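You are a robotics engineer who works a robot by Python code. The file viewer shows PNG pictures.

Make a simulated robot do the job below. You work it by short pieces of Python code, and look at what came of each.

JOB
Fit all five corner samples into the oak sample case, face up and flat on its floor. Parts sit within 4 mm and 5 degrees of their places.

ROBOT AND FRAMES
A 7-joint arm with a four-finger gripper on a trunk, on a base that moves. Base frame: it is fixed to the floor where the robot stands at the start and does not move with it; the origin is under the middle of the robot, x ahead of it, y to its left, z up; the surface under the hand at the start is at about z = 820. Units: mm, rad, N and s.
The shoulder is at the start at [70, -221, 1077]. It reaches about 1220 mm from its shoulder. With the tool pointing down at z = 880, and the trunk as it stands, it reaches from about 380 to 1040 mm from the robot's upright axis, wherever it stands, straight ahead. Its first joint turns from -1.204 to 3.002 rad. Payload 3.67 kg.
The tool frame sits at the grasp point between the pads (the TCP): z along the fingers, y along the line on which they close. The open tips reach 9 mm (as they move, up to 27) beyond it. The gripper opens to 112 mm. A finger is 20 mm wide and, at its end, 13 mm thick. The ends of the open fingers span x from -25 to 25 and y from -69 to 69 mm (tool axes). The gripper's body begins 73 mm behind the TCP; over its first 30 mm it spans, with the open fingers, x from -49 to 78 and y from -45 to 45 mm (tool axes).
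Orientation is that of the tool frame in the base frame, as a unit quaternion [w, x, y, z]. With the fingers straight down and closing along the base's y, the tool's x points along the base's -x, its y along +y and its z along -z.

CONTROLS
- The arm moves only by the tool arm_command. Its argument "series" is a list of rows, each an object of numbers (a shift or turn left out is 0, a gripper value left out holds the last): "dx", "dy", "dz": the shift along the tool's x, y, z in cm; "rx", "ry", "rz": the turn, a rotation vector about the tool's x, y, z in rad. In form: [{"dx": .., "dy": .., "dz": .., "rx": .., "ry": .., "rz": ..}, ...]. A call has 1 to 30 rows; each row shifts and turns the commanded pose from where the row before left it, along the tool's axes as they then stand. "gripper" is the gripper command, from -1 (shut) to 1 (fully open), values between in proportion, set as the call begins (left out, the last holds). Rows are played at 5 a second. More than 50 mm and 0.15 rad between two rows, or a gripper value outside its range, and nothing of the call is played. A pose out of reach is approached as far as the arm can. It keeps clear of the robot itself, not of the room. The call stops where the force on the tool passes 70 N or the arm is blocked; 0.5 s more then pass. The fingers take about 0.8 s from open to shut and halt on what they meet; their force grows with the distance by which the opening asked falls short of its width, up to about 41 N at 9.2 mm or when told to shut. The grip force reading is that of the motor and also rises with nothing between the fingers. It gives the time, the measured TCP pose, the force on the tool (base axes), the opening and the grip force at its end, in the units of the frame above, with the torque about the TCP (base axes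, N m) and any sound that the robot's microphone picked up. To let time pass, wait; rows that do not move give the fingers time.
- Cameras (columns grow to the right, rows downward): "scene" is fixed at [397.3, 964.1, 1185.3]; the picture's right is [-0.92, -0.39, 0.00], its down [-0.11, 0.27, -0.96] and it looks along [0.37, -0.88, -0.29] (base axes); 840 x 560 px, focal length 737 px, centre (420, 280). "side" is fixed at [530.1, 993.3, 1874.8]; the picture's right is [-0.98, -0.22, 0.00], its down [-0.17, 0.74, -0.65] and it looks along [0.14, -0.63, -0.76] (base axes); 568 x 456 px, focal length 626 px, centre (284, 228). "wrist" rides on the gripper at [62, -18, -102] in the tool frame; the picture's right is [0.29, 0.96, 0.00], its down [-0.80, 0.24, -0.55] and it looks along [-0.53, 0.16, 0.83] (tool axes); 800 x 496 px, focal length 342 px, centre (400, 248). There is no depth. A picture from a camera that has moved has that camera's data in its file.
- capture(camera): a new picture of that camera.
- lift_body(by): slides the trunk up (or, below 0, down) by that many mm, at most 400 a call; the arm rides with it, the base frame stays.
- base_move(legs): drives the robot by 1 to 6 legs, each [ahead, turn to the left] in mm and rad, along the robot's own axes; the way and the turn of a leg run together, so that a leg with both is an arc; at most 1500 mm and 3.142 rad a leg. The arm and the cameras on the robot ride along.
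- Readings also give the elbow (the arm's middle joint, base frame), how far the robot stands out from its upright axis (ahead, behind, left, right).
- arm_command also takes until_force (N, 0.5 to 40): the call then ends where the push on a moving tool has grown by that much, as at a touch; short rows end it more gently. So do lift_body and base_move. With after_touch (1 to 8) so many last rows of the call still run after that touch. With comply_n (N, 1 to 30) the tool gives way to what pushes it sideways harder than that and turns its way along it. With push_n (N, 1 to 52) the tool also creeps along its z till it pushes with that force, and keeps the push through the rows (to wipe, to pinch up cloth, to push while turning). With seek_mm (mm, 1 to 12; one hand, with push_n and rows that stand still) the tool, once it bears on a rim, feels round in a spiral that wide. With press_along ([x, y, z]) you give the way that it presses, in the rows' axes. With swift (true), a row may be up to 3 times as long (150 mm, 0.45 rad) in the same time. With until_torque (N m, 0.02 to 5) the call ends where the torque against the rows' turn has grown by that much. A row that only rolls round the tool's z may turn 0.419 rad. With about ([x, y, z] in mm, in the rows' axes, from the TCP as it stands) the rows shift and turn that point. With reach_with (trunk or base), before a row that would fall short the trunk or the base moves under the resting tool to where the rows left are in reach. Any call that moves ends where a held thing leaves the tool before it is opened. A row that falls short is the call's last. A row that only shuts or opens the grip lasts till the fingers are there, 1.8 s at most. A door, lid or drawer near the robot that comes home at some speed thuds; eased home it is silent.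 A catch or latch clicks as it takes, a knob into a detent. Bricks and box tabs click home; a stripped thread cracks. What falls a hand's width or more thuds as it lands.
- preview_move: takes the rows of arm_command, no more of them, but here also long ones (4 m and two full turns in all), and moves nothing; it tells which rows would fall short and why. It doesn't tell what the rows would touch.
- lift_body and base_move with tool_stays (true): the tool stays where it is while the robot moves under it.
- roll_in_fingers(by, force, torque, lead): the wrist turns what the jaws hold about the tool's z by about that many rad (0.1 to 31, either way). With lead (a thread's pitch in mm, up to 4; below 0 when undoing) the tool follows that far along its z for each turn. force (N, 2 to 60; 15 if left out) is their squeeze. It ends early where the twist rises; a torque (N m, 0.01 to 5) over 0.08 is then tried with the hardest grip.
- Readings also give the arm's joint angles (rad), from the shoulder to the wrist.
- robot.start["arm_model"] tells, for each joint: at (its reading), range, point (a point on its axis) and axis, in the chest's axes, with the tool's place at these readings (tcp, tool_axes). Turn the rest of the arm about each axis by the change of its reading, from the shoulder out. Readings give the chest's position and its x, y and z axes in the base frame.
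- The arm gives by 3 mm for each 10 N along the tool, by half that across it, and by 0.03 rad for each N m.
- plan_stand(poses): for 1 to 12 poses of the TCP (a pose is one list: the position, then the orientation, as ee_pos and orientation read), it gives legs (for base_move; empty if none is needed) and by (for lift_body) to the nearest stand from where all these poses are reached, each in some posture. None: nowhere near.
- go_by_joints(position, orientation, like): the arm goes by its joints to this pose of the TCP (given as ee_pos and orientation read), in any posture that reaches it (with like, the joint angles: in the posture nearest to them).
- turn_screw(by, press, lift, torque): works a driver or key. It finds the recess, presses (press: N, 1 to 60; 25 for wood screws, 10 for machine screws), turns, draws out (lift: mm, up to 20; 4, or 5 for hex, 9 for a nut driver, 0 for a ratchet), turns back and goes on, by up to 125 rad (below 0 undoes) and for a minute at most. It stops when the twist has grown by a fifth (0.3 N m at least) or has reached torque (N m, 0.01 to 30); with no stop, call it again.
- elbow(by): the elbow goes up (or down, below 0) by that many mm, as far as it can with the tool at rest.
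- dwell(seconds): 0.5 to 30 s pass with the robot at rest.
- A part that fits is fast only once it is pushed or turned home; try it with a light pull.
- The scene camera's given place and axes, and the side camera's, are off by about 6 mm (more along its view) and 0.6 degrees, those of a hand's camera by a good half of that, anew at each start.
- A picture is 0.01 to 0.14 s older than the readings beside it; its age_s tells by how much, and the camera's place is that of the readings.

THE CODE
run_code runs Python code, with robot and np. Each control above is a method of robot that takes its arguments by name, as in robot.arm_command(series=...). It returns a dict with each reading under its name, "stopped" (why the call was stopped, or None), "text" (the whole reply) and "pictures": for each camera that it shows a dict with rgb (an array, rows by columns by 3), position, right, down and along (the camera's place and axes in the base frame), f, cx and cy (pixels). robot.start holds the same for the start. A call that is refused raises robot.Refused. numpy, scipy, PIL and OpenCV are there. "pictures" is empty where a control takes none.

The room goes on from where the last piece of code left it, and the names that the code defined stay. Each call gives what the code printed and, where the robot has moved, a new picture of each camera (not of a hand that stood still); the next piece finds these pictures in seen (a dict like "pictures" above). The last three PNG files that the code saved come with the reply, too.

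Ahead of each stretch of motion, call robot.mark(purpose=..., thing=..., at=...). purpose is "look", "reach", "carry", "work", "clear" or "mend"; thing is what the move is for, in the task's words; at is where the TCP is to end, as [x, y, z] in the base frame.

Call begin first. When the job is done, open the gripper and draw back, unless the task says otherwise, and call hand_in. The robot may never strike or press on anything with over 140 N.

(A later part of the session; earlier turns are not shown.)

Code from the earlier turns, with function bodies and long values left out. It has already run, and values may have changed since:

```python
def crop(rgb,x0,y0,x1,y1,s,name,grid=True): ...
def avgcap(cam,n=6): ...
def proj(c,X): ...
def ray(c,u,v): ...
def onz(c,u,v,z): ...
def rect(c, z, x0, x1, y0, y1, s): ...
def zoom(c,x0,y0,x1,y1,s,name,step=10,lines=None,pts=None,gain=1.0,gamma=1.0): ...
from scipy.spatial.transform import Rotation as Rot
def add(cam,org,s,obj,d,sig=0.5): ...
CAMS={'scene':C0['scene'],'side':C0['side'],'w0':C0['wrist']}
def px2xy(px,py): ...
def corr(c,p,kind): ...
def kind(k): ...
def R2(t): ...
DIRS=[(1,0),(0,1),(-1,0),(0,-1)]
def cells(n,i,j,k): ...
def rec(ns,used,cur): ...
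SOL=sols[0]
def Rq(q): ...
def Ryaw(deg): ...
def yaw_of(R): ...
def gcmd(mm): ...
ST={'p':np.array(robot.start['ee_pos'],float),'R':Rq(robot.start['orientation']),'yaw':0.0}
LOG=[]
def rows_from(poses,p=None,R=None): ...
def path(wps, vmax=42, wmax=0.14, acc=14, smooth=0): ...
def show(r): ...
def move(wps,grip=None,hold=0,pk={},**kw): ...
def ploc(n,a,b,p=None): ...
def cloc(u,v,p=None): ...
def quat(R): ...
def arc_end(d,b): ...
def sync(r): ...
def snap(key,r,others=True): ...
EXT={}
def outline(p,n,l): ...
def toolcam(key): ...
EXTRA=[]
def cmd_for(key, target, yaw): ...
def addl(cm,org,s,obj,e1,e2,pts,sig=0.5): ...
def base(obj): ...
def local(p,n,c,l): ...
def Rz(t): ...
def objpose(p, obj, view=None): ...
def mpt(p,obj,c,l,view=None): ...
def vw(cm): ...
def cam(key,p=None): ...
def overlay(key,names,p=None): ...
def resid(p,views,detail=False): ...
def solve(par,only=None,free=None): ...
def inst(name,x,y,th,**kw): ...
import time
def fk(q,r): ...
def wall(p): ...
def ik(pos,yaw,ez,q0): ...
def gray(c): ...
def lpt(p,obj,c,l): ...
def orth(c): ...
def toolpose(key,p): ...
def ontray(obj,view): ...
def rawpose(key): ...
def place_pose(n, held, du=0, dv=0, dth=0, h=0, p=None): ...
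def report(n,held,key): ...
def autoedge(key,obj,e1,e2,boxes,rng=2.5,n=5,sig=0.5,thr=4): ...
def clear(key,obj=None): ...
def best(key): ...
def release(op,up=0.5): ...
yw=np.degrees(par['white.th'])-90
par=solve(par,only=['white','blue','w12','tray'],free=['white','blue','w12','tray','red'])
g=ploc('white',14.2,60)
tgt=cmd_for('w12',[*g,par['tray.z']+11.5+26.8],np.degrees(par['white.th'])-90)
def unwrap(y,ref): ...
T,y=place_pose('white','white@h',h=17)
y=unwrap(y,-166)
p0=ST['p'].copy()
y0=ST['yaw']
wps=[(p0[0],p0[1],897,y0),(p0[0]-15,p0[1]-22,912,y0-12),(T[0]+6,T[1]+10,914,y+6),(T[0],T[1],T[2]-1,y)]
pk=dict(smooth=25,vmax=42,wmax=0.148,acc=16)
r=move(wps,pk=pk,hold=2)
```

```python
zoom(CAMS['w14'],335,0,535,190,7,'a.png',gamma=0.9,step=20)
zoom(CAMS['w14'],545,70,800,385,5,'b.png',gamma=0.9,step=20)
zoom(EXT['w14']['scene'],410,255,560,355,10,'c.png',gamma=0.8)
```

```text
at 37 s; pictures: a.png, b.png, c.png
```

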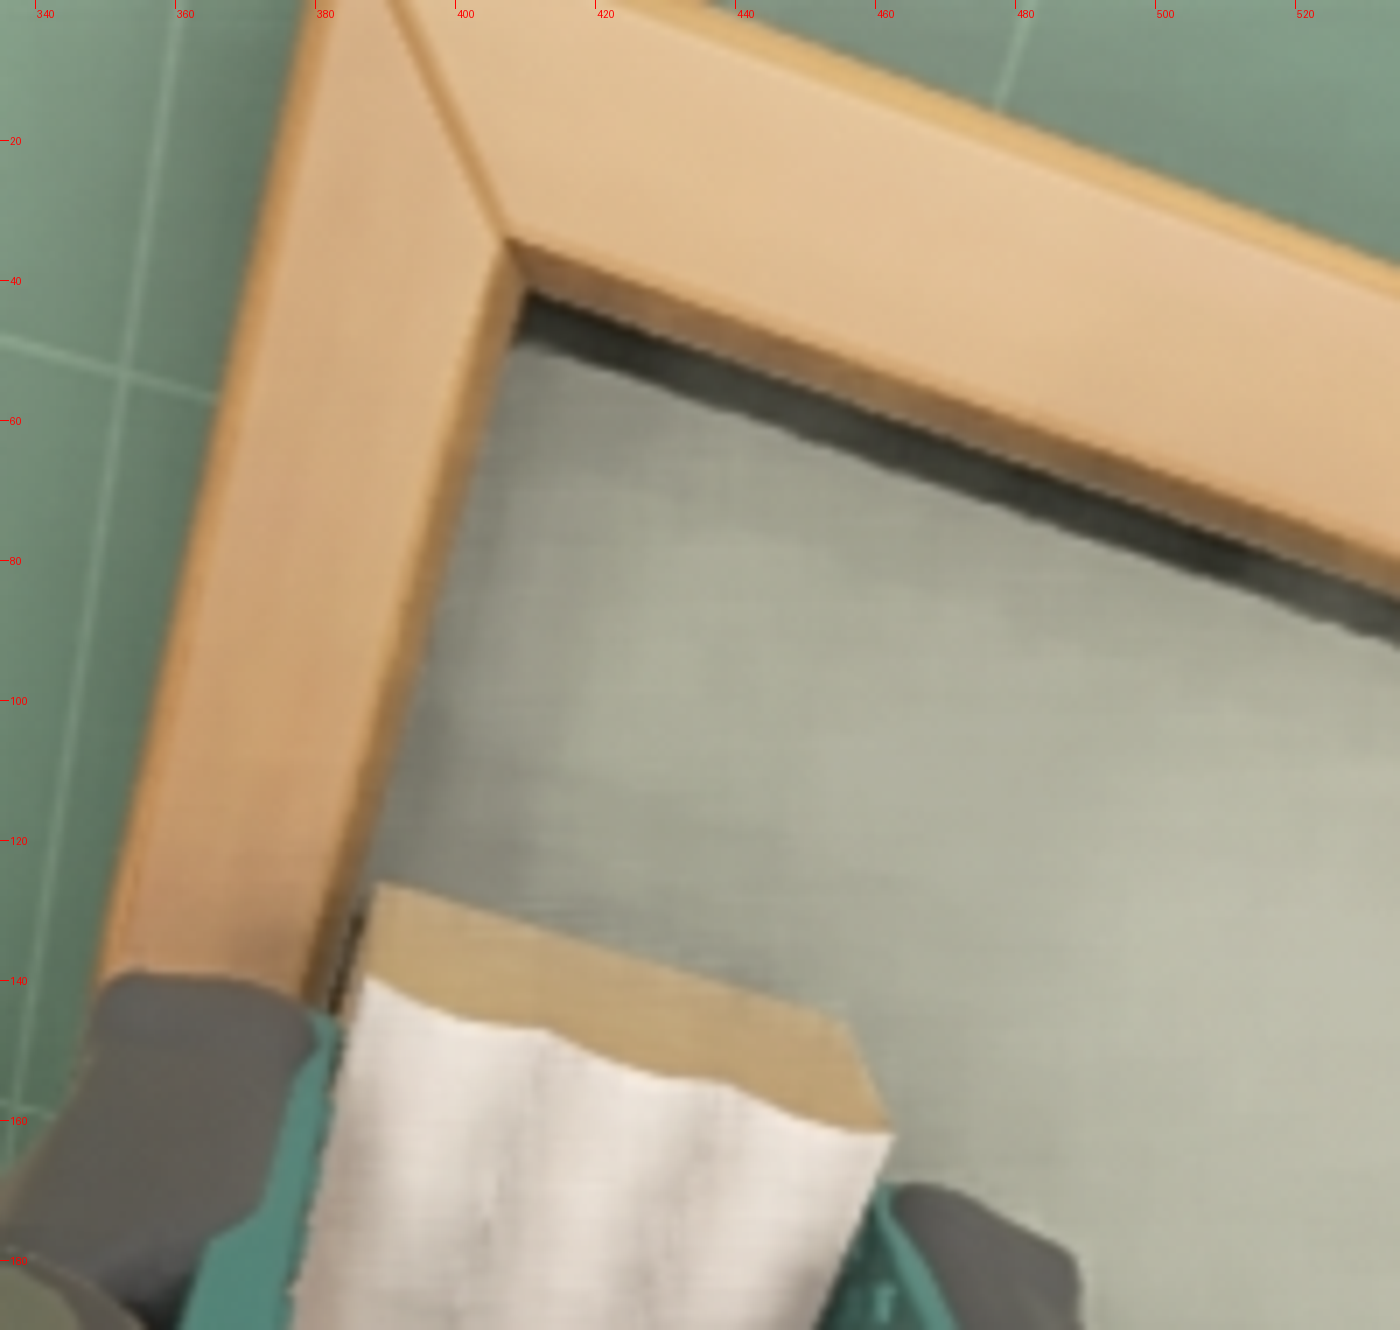

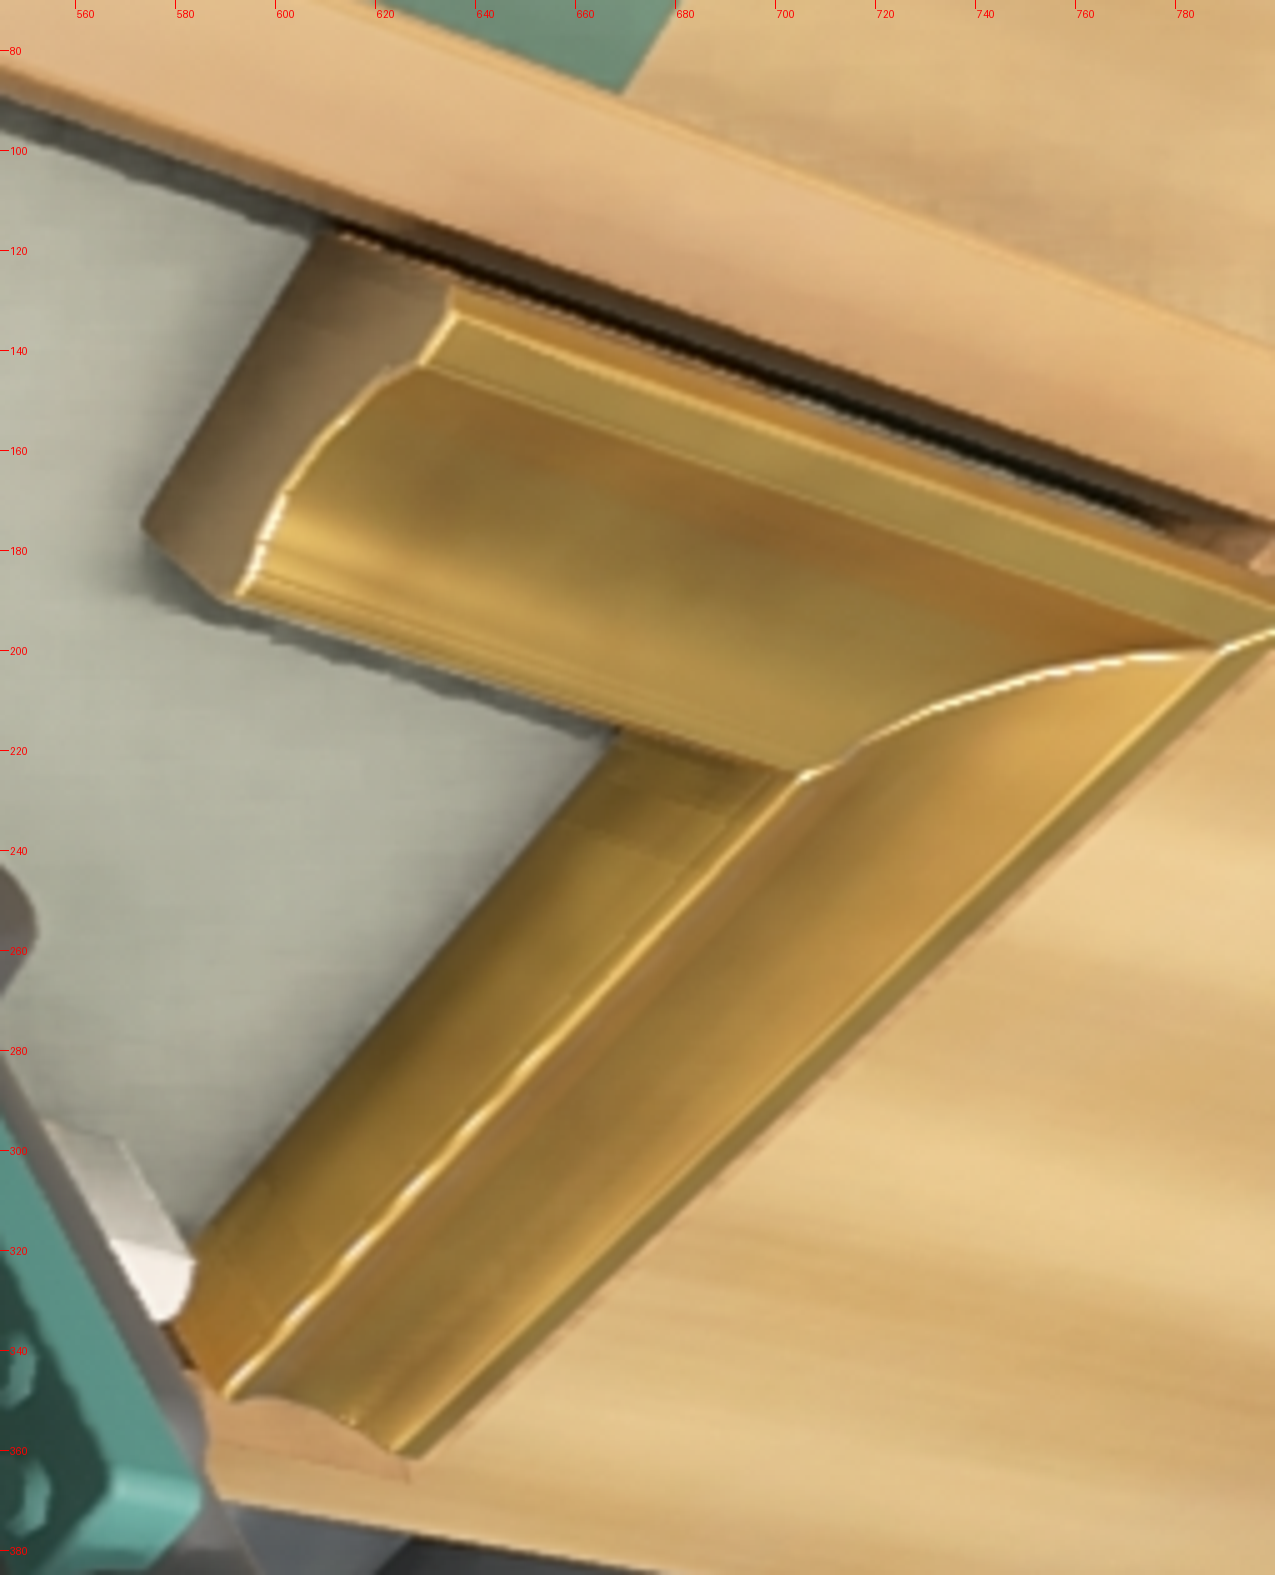

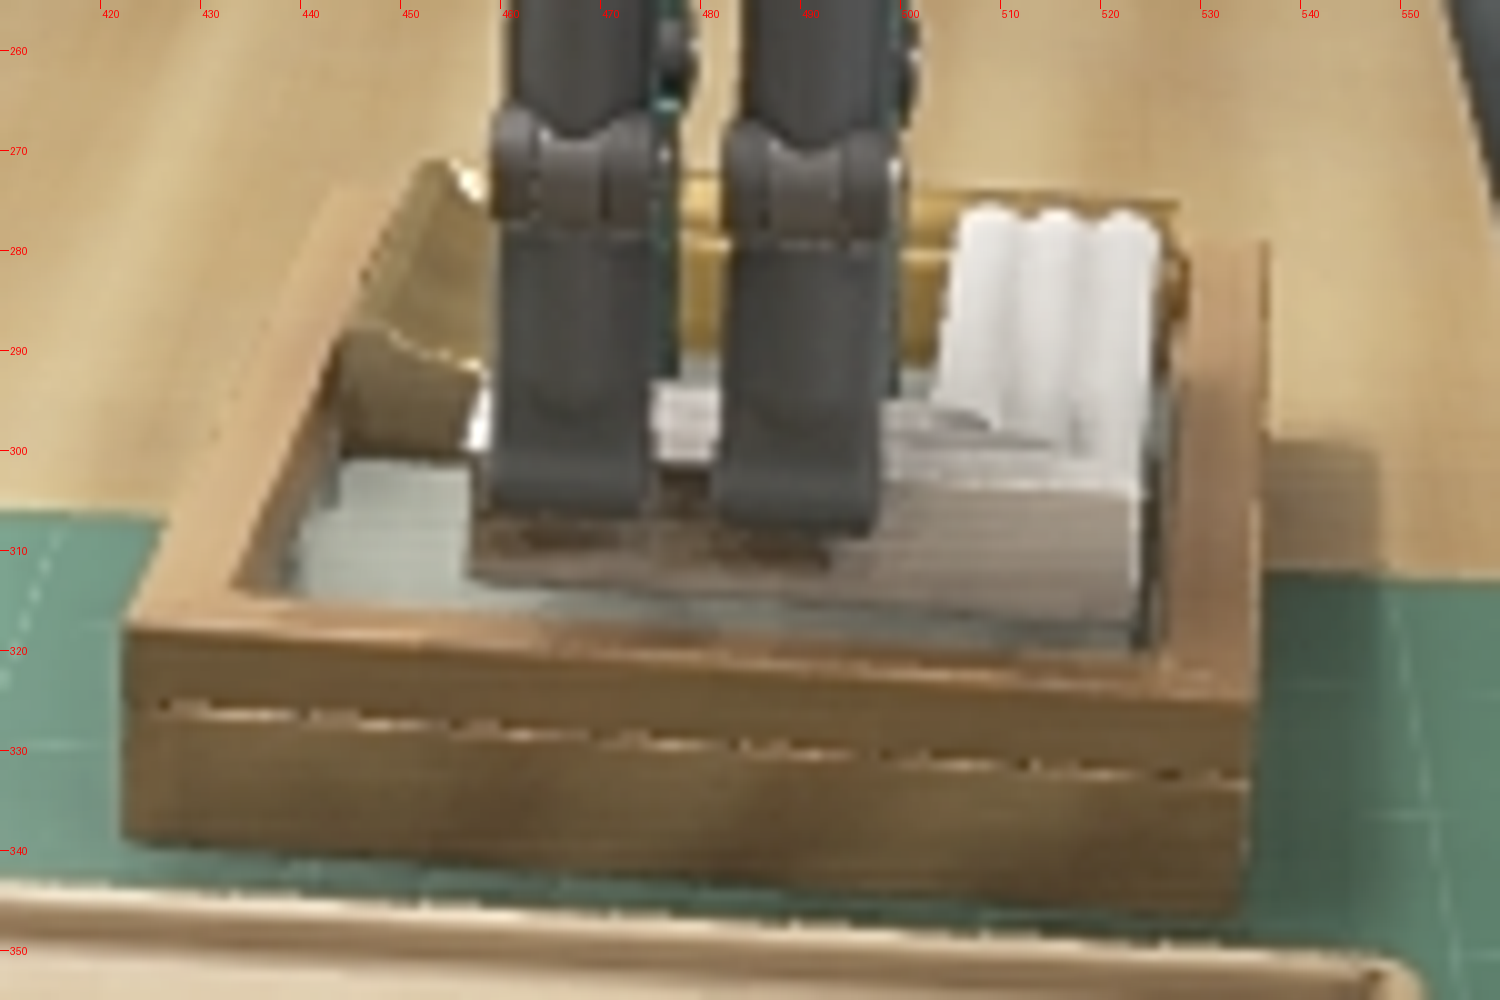

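```python
k='w14';CASE='case@2'
inst(CASE,par['case.x'],par['case.y']-1.5,np.degrees(par['case.th']))
g=cloc(119.2,0.8);inst('gold@c',g[0],g[1],104.2)
add(k,(335,0),7,CASE,dict(pp_it=(504,235),pp_ic=(529,289)))
for l,P_ in {'ot':[(712,3),(1395,262)],'ic':[(1395,601),(950,440)],'it':[(1395,560)]}.items(): addl(k,(335,0),7,CASE,'pp_'+l,'pm_'+l,P_)
for l,P_ in {'ot':[(303,5),(97,975)],'ic':[(375,830),(450,563)],'it':[(305,980)]}.items(): addl(k,(335,0),7,CASE,'pp_'+l,'mp_'+l,P_)
add(k,(335,0),7,'white@h',dict(Bo_b=(376,880),Bi_b=(845,1019),Bi_t=(897,1134),Bo_t=(365,974)))
add(k,(545,70),5,'gold@c',dict(Ai_b=(140,526),Ao_t=(449,287),Ai_t=(228,602)),0.7);addl(k,(545,70),5,'gold@c','I_b','Bi_b',[(620,733),(200,1232)]);addl(k,(545,70),5,'gold@c','Ao_b','Ai_b',[(312,237)])
add(k,(545,70),5,CASE,dict(mm_ot=(410,1484)),0.8);addl(k,(545,70),5,CASE,'pp_ot','pm_ot',[(620,95),(1270,343)]);addl(k,(545,70),5,CASE,'pp_it','pm_it',[(1270,521)])
add(k,(545,70),5,'white@h',dict(Ai_b=(121,1141),Ai_t=(197,1259)));add(k,(200,0),3,'white@h',dict(O_t=(427,941),I_t=(638,852)),0.9)
add('scene:'+k,(410,255),10,'white@h',dict(Bo_b=(467,579),O_b=(1132,623),O_t=(1139,494),Bo_t=(470,452),Ao_t=(1161,228)))
add('scene:'+k,(410,255),10,CASE,dict(pp_ot=(126,628),mp_ot=(1256,699),pp_ob=(120,840),mp_ob=(1241,918),mm_ot=(1270,241),pp_it=(229,592)))
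EXTRA.append(ontray('white@h','w13'))
def cloc(u,v,p=None):
    p=p or par; return np.array([p[CASE+'.x'],p[CASE+'.y']])+R2(p[CASE+'.th'])@np.array([u-60,v-90])
def place_pose(n,held,du=0,dv=0,dth=0,h=0):
    p=par;i,j,k,_=SOL[n];A=np.array(DIRS[k]);B=np.array(DIRS[(k+1)%4])
    o=np.array([i*30+15+du,j*30+15+dv])-(A+B)*p[n+'.w']/2
    O=np.r_[cloc(*o),p['case.zf']+h];yaw=p[CASE+'.th']+k*np.pi/2+np.radians(dth)-p[held+'.th']
    return O-Rz(yaw)@np.array([p[held+'.x'],p[held+'.y'],p[held+'.z']]),np.degrees(yaw)
def report(n,obj,key=None):
    i,j,k,_=SOL[n];A=np.array(DIRS[k]);B=np.array(DIRS[(k+1)%4]);o=np.array([i*30+15,j*30+15])-(A+B)*par[n+'.w']/2
    for c in['O','Ao','Bo']:
        X=mpt(par,obj,c,'b',key);uv=R2(-par[CASE+'.th'])@(X[:2]-[par[CASE+'.x'],par[CASE+'.y']])+[60,90]
        q=local(par,n,c,'b');print('  ',obj,c,'uv',uv.round(1),'off',(uv-(o+A*q[0]+B*q[1])).round(2),'h %.1f'%(X[2]-par['case.zf']))
t0=time.time();par=solve(par,only=['case',CASE,'white@h','gold@c','wrist',k,'tray']);print(time.time()-t0)
report('white','white@h',k);report('gold','gold@c');print(toolpose(k,par)[0]-ST['p'])
```

```text
rms 0.79
case: x=700.48±0.35 y=-0.03±0.30 th=14.24±0.07 ox=74.35±0.12 oy=104.31±0.16 ix=62.51±0.12 iy=92.43±0.14 fx=60.40±0.12 fy=90.52±0.16 zt=852.74±0.89 zf=841.49±0.90 zb=821.50±0.96 zc=850.08±0.91 
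case@2: x=700.93±0.42 y=-1.35±0.48 th=14.00±0.10 
gold@c: x=779.99±0.70 y=-73.96±0.65 th=104.19±0.34 
tray: z=826.17±0.87 
w14: tx=-0.36±0.54 ty=0.01±0.46 tz=0.14±0.36 rx=-0.04±0.08 ry=0.02±0.07 rz=-0.00±0.07 
white@h: x=59.77±0.36 y=-13.86±0.26 th=90.34±0.14 z=-40.65±0.90 rx=0.01±0.16 ry=0.10±0.21 
wrist: tx=-0.24±0.18 ty=-5.64±0.43 tz=0.88±0.77 rx=-0.10±0.06 ry=-0.05±0.06 rz=0.04±0.05 
wrist cam in tool [ 63.82 -20.18 -99.94]
39.51568412780762
   white@h O uv [  2.  179.2] off [ 1.32 -0.13] h 14.3
   white@h Ao uv [ 3.1 60.5] off [ 2.4  -0.12] h 14.8
   white@h Bo uv [ 90.6 180. ] off [1.32 0.69] h 14.5
   gold@c O uv [119.1   0.4] off [-0.08 -0.38] h 0.0
   gold@c Ao uv [118.8  88.9] off [-0.36 -0.38] h 0.0
   gold@c Bo uv [0.7 0. ] off [-0.07 -0.76] h 0.0
[ 2.30566543 -0.20201798 -1.87325075]
at 37 s; pictures: none, as the robot has not moved
```

```python
def lower(n,held,key,du=0,dv=0,hcorr=12.5,hend=-2.5,uf=5,v=2.5):
    T,y=place_pose(n,held,du=du,dv=dv,h=0);tgt=cmd_for(key,T,y);print(T,tgt)
    robot.mark(purpose='carry',thing=n+' corner sample',at=[float(a) for a in T])
    a=np.array([*ST['p'],ST['yaw']]);b=np.array([tgt[0],tgt[1],tgt[2]+hcorr,tgt[3]])
    m=max(2,int(np.ceil(np.linalg.norm((b-a)[:3])/3)));P_=[a+(b-a)*(i+1)/m for i in range(m)]
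    m=int(np.ceil((hcorr-hend)/v));P_+=[b-[0,0,(hcorr-hend)*(i+1)/m,0] for i in range(m)]
    r=robot.arm_command(series=rows_from([(q[:3],Ryaw(q[3])) for q in P_]),until_force=uf);LOG.append(r)
    ST['p'],ST['R'],ST['yaw']=P_[-1][:3].copy(),Ryaw(tgt[3]),tgt[3]
    if r['stopped']: ST['p'][2]=r['ee_pos'][2]
    show(r);return r
r=lower('white','white@h','w14',du=-0.2,dv=0.2)
snap('w15',r);report('white','white@h','w15')
zoom(CAMS['w15'],300,0,800,400,3,'a.png',gamma=0.8,step=20,lines=overlay('w15',[CASE]))
zoom(EXT['w15']['scene'],410,255,560,355,10,'c.png',gamma=0.8)
```

```text
[682.89929147  71.7442699  882.14676775] (np.float64(680.5936260310552), np.float64(71.94628788537948), np.float64(884.020018493787), np.float64(-166.3303819169534))
stopped stopped in row 8: the force on the tool changed by as much as was asked; the commanded pose now lies on the row's line, as far along as the tool got t 39.4 pos [681.4, 72.2, 882.6] yaw -166.33 tilt [0. 0.] | cmd [680.6  71.9 882.6] -166.33
  F [0.2, 0.3, 1.4] T [0.03, -0.05, 0.05] open 29.1 grip 24.3 q [2.667, 0.269, 0.209, 2.311, 2.414, 0.511, 0.925] elbow [558.6, -153.5, 1509.0]
   white@h O uv [  0.7 179.6] off [-0.04  0.33] h 0.5
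   white@h Ao uv [ 0.8 61. ] off [0.06 0.33] h 0.4
   white@h Bo uv [ 89.3 179.7] off [-0.04  0.4 ] h 0.6
at 39 s; pictures: scene, wrist, side, a.png, c.png
```

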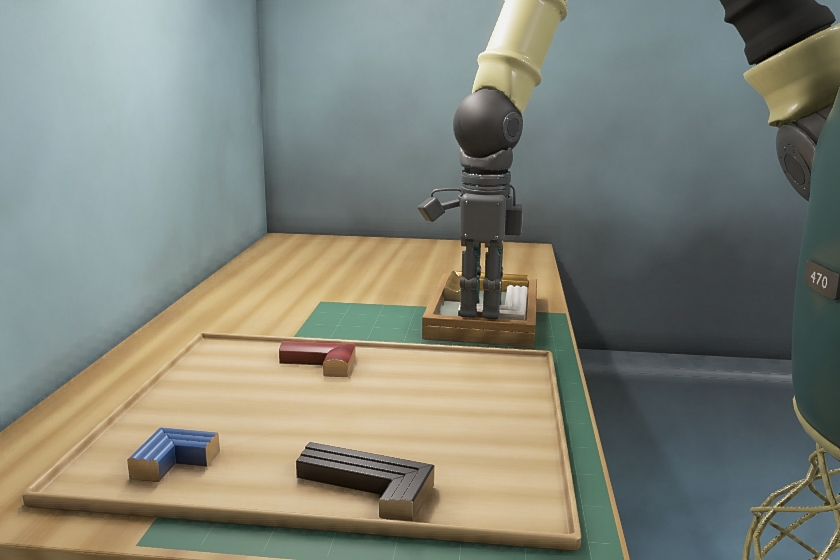

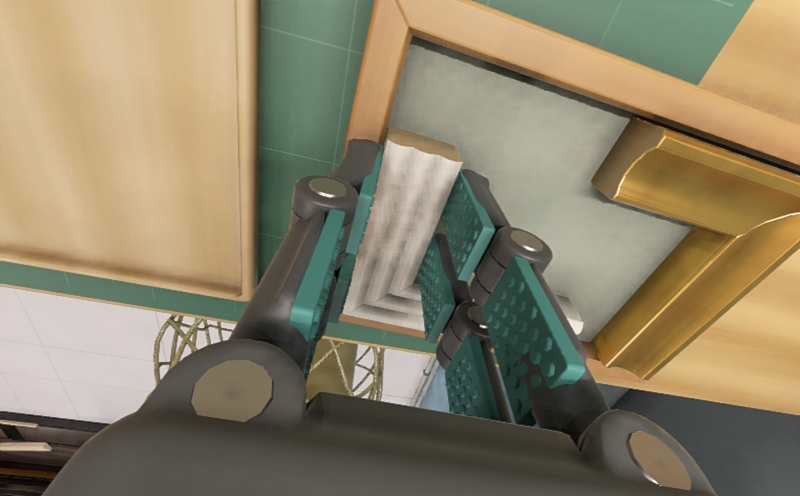

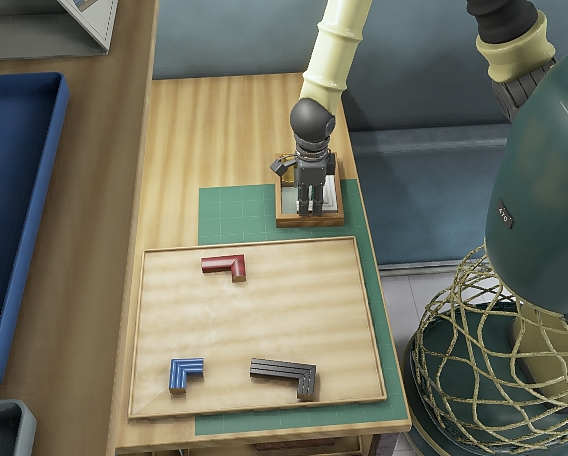

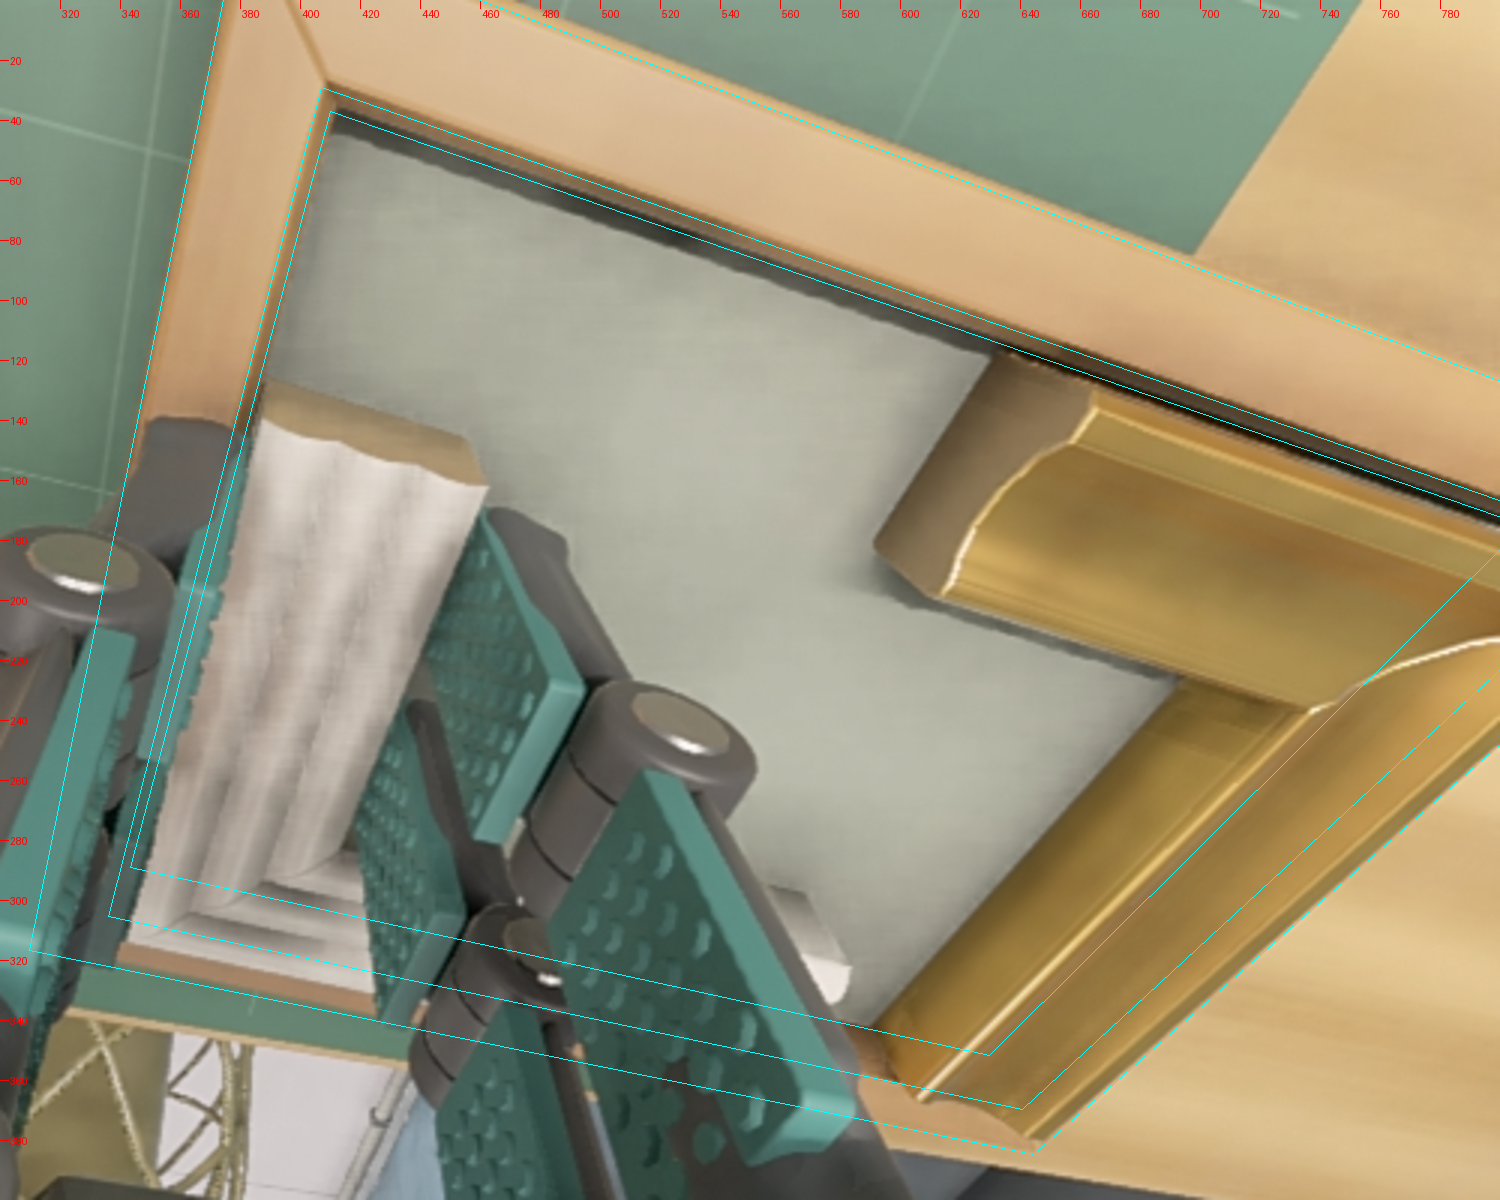

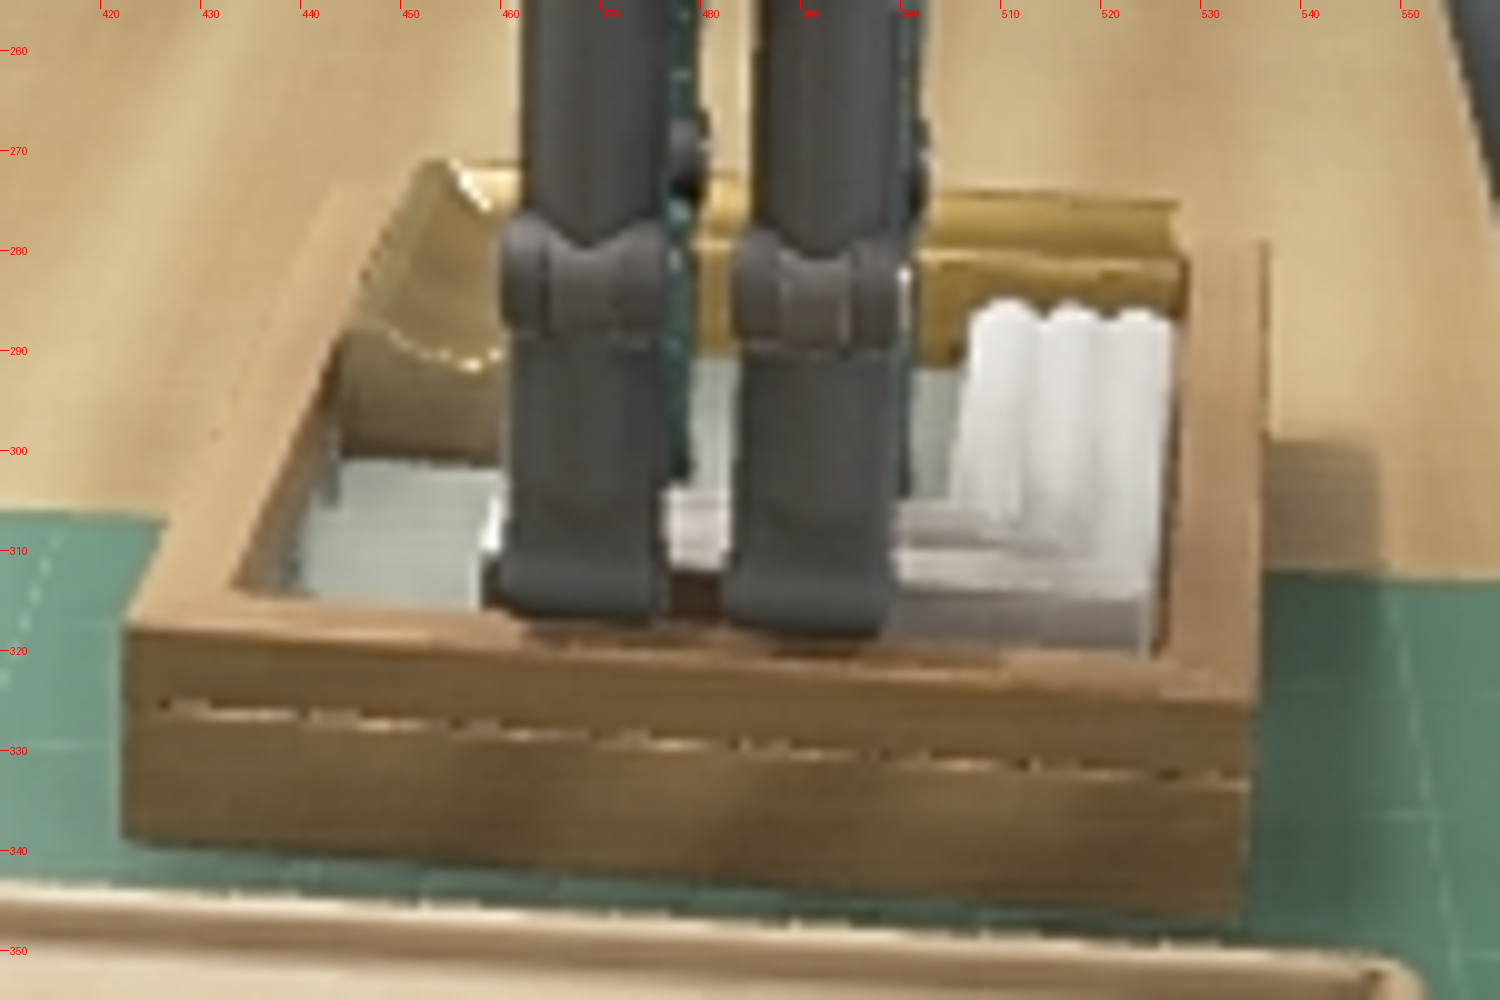

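```python
def leave(wps,op,thing,nxt,at,pk,lead=3,hold=1):
    # open, wait for the fingers, rise clear (marked clear), then go on (marked reach)
    p0=ST['p'].copy()
    robot.mark(purpose='clear',thing=thing+' corner sample',at=[float(p0[0]),float(p0[1]),float(p0[2])])
    r=robot.arm_command(series=[dict(),dict()],gripper=gcmd(op[0]));LOG.append(r);show(r)
    robot.mark(purpose='reach',thing=nxt+' corner sample',at=[float(a) for a in at])
    return move(wps,grip=gcmd(op[1]),pk=pk,hold=hold)
def tipz(op): return 27-65.5+np.sqrt(65.5**2-(op/2-10.5)**2)
best('w15');p0=ST['p'].copy()
g=ploc('blue',29.2,14.2);yw=unwrap(np.degrees(par['blue.th'])+90,-166)
wps=[(p0[0],p0[1],912,ST['yaw']),(p0[0]+20,p0[1]+55,922,-166),(g[0]-15,g[1]-45,912,yw),(g[0],g[1],885,yw)]
pk=dict(smooth=25,vmax=42)
print(robot.preview_move(series=rows_from([(q[:3],Ryaw(q[3])) for q in path(wps+[(g[0],g[1],862,yw)],**pk)]))['text'])
r=leave(wps,(40,76),'white','blue',[*g,863],pk)
snap('w16',r);print(rawpose('w16')[0])
zoom(CAMS['w16'],250,50,600,350,4,'a.png',gamma=0.8,step=20,lines=overlay('w16',['blue']))
zoom(EXT['w16']['scene'],410,255,560,355,10,'b.png',gamma=0.8)
```

```text
every row is in reach
stopped None t 40.1 pos [681.6, 71.9, 882.4] yaw -166.33 tilt [0. 0.] | cmd [683.1  71.9 882.6] -166.29
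  F [0.5, -0.1, 0.1] T [-0.03, 0.01, -0.02] open 40.2 grip 0.1 q [2.667, 0.271, 0.208, 2.311, 2.414, 0.511, 0.925] elbow [556.1, -154.4, 1509.0]
stopped None t 43.5 pos [837.2, 514.4, 886.8] yaw -165.41 tilt [-0.01  0.11] | cmd [839.  513.5 885. ] -165.24
  F [-0.7, 0.2, -0.3] T [0.02, -0.01, -0.01] open 76.4 grip 0.1 q [2.066, -0.077, 0.709, 1.169, 2.484, 1.1, 0.96] elbow [662.9, 107.3, 1297.9]
[838.46151812 514.09582314 887.25115239]
at 44 s; pictures: scene, wrist, side, a.png, b.png
```

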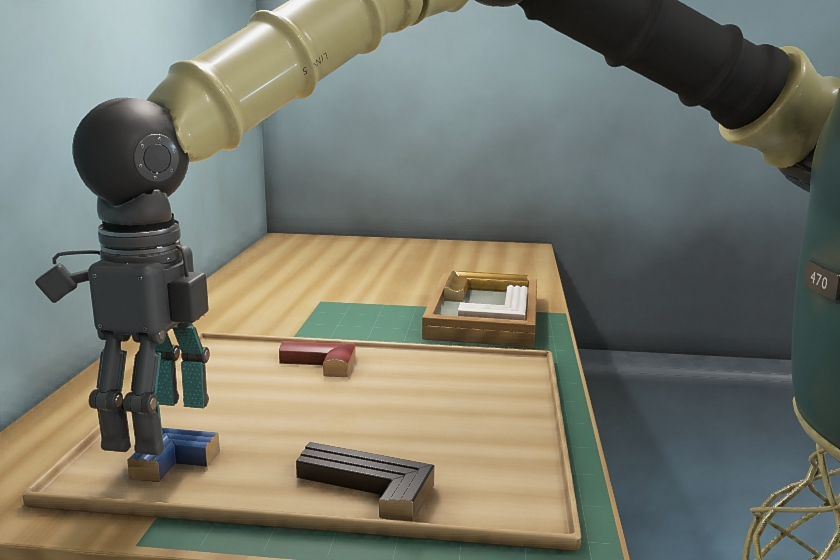

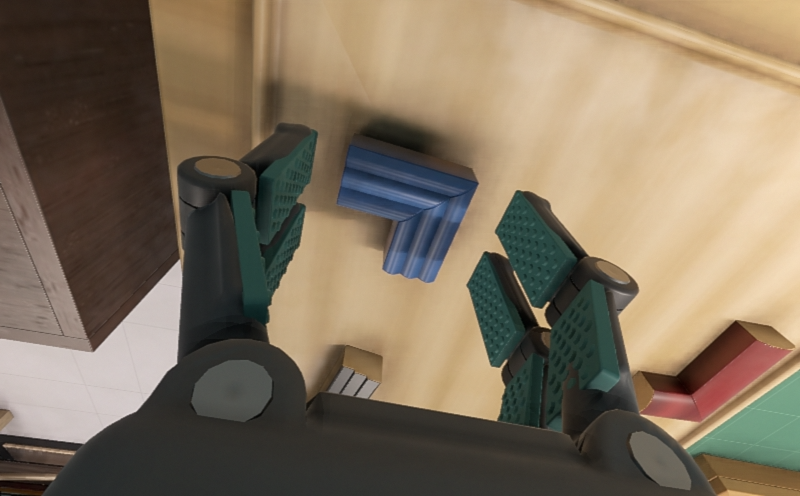

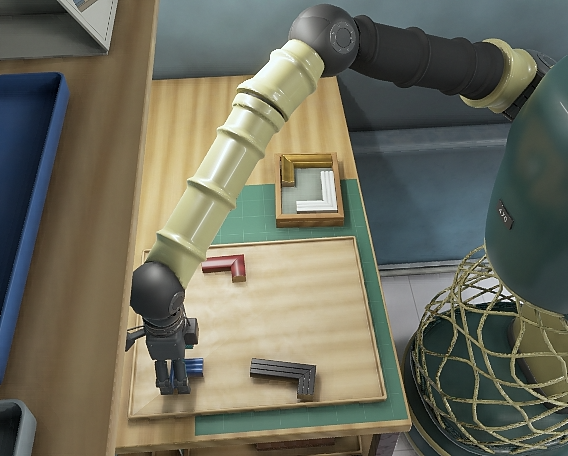

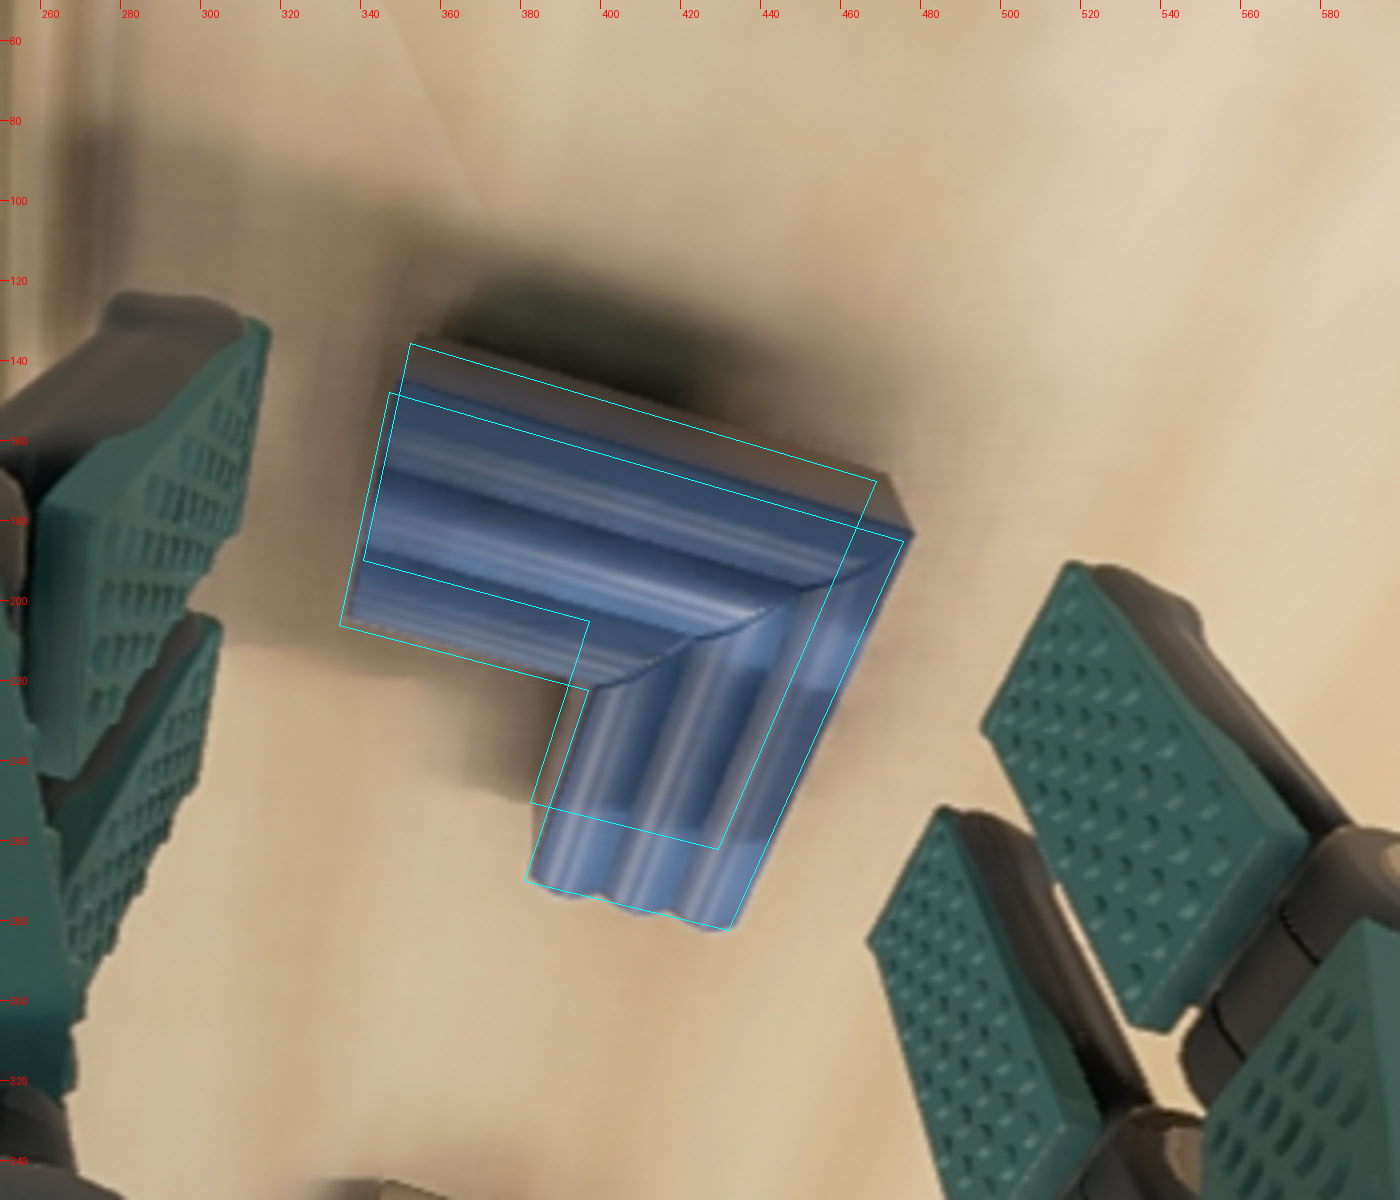

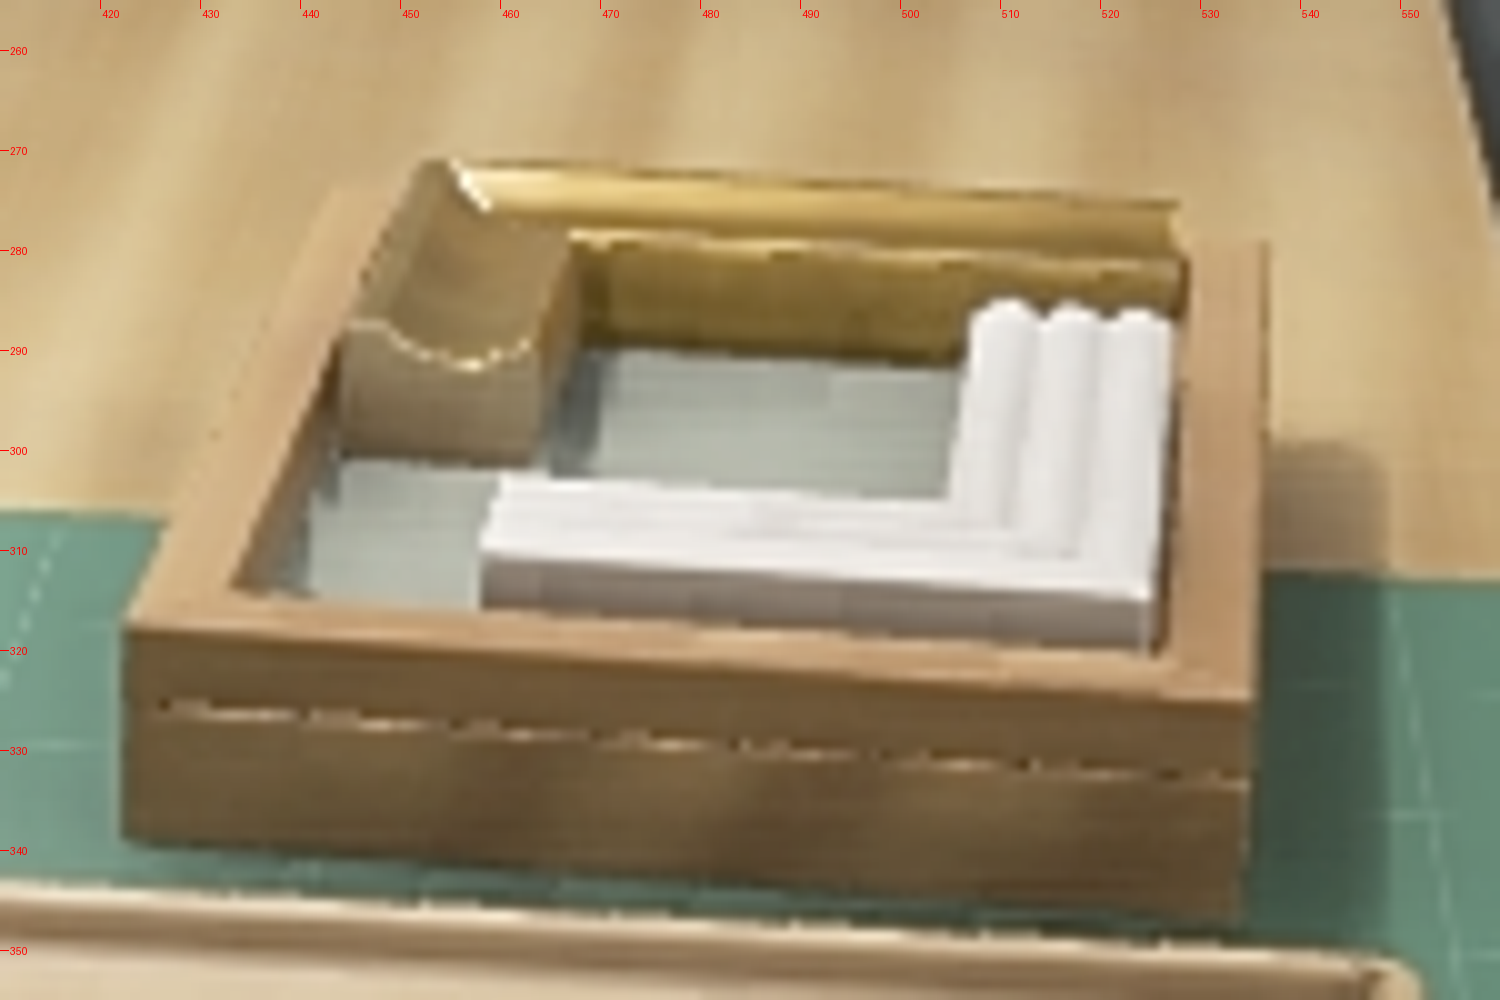

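```python
add('w16',(250,50),4,'blue',dict(Ao_b=(418,332),O_b=(888,474),O_t=(916,535),Ao_t=(397,379),Ai_t=(348,616),I_t=(594,687),Bi_t=(529,877),Bo_t=(734,929)),0.6)
par=solve(par,only=['blue','w16','tray','wrist',CASE,'fing'])
g=ploc('blue',29.2,14.2);zg=par['tray.z']+12.3+tipz(58.4); tgt=cmd_for('w16',[*g,zg-0.7],np.degrees(par['blue.th'])+90); print(zg,tgt)
robot.mark(purpose='reach',thing='blue corner sample',at=[float(g[0]),float(g[1]),float(zg)])
r=move([tgt],pk=dict(vmax=10,acc=8),until_force=6)
if not r['stopped'] and abs(r['ft_force'][2])<4 and abs(r['ee_pos'][2]-zg)<2.5:
    r=move([tgt],grip=gcmd(52),hold=1)
snap('w17',r);print(rawpose('w17')[0])
```

```text
rms 0.79
blue: x=860.69±0.45 y=488.59±0.38 th=104.48±0.17 h=18.60±0.29 LA=58.60±0.18 LB=58.52±0.17 w=28.54±0.13 hi=18.42±0.29 
case@2: x=700.94±0.38 y=-1.34±0.48 th=13.97±0.10 
fing: a=24.88±0.15 b=4.93±0.16 d=-0.10±0.18 z112=8.56±0.71 z52=24.79±0.80 
tray: z=825.98±0.83 
w16: tx=-0.76±0.58 ty=0.13±0.40 tz=-0.38±0.50 rx=0.01±0.07 ry=0.01±0.07 rz=0.02±0.07 
wrist: tx=-0.21±0.17 ty=-5.65±0.43 tz=1.16±0.73 rx=-0.11±0.06 ry=-0.07±0.06 rz=0.05±0.05 
wrist cam in tool [ 63.68 -20.1  -99.7 ]
862.5498733591763 (np.float64(840.9596728575033), np.float64(512.6012721171744), np.float64(859.9740534833778), np.float64(-165.43769354562528))
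stopped None t 45.1 pos [841.0, 511.1, 863.3] yaw -165.41 tilt [0.08 0.24] | cmd [841.  512.6 860. ] -165.44
  F [0.5, 0.1, 0.3] T [0.0, 0.01, 0.0] open 76.4 grip 0.1 q [2.04, -0.073, 0.7, 1.171, 2.468, 1.072, 0.962] elbow [666.4, 107.2, 1285.1]
stopped None t 46.1 pos [842.1, 512.1, 862.2] yaw -165.86 tilt [0.09 0.24] | cmd [841.  512.6 860. ] -165.44
  F [0.4, 0.5, 0.3] T [-0.02, -0.02, -0.03] open 58.7 grip 25.0 q [2.039, -0.077, 0.698, 1.168, 2.47, 1.073, 0.97] elbow [666.9, 110.8, 1283.1]
[842.65070062 511.7140003  862.39189662]
at 46 s; pictures: scene, wrist, side
```

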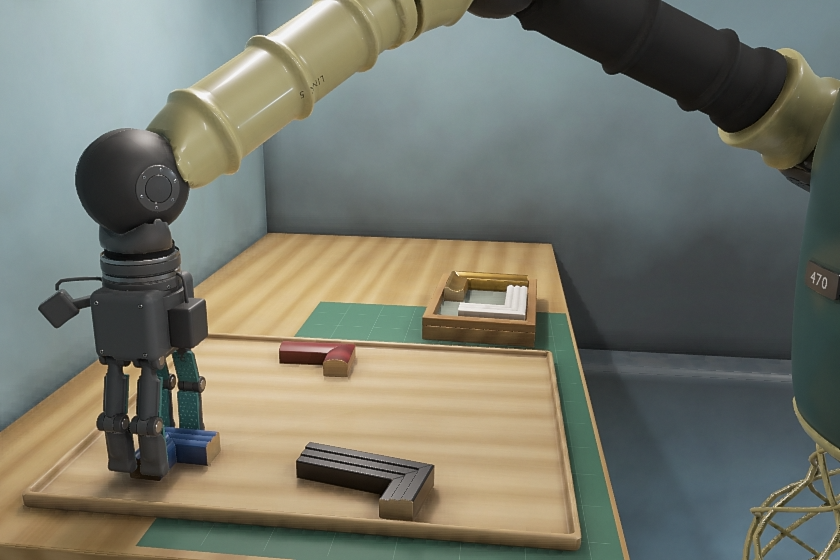

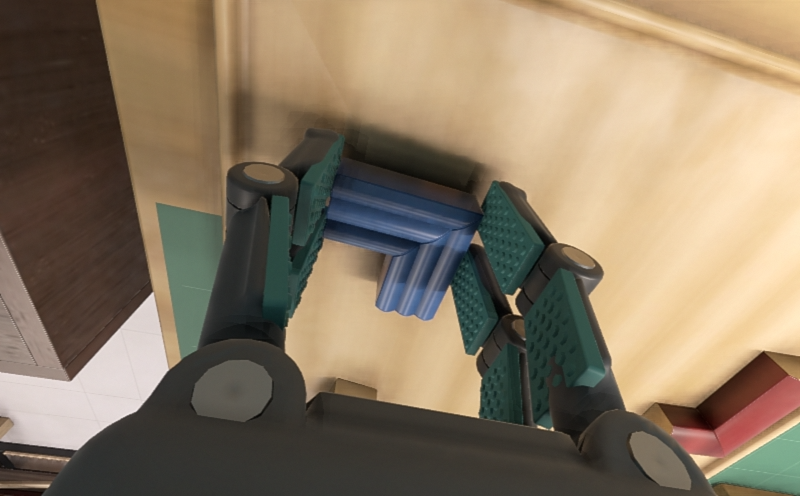

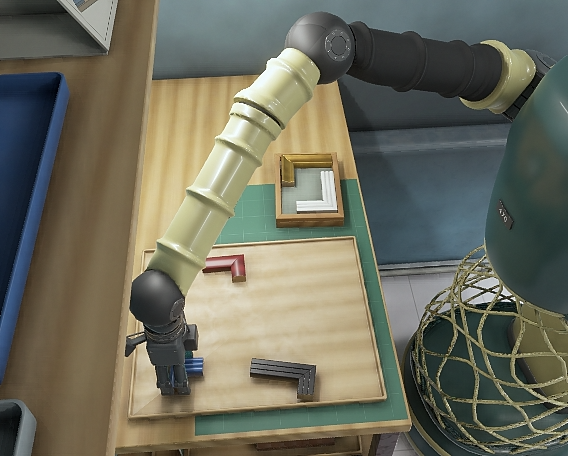

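```python
inst('blue@h',-13.5,29.3,-90,z=-36.4,rx=0.,ry=0.);EXTRA.append(ontray('blue@h','w17'))
best('w17');ST['p'][2]-=1.5
T,y=place_pose('blue','blue@h',h=27);y=unwrap(y,-166);print(T,y)
robot.mark(purpose='carry',thing='blue corner sample',at=[float(T[0]),float(T[1]),float(T[2]-27)])
p0=ST['p'].copy();y0=ST['yaw']
wps=[(p0[0],p0[1],897,y0),(p0[0]-15,p0[1]-55,916,y0),(T[0]+8,T[1]+35,918,y),(T[0],T[1],T[2],y)]
r=move(wps,pk=dict(smooth=25,vmax=42),hold=2);print('wall',wall(r['elbow']))
snap('w18',r);print(rawpose('w18')[0],yaw_of(rawpose('w18')[1]))
zoom(CAMS['w18'],280,50,560,350,5,'a.png',gamma=0.7,step=20)
zoom(CAMS['w18'],540,130,800,440,5,'b.png',gamma=0.8,step=20)
zoom(EXT['w18']['scene'],410,255,560,355,10,'c.png',gamma=0.8)
```

```text
[730.86308334  67.96504926 904.67035844] -166.0270200534565
stopped None t 49.6 pos [730.2, 68.1, 908.0] yaw -165.75 tilt [ 0.13 -0.1 ] | cmd [730.9  68.  904.7] -166.03
  F [-0.3, -0.3, -0.3] T [0.01, -0.02, 0.0] open 58.7 grip 24.4 q [2.611, 0.522, 0.347, 2.211, 2.178, 0.782, 1.052] elbow [606.3, -265.3, 1453.4]
wall 245.7994
[732.11735035  67.9508491  907.77213751] -165.6959664838299
at 50 s; pictures: scene, wrist, side, a.png, b.png, c.png
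```

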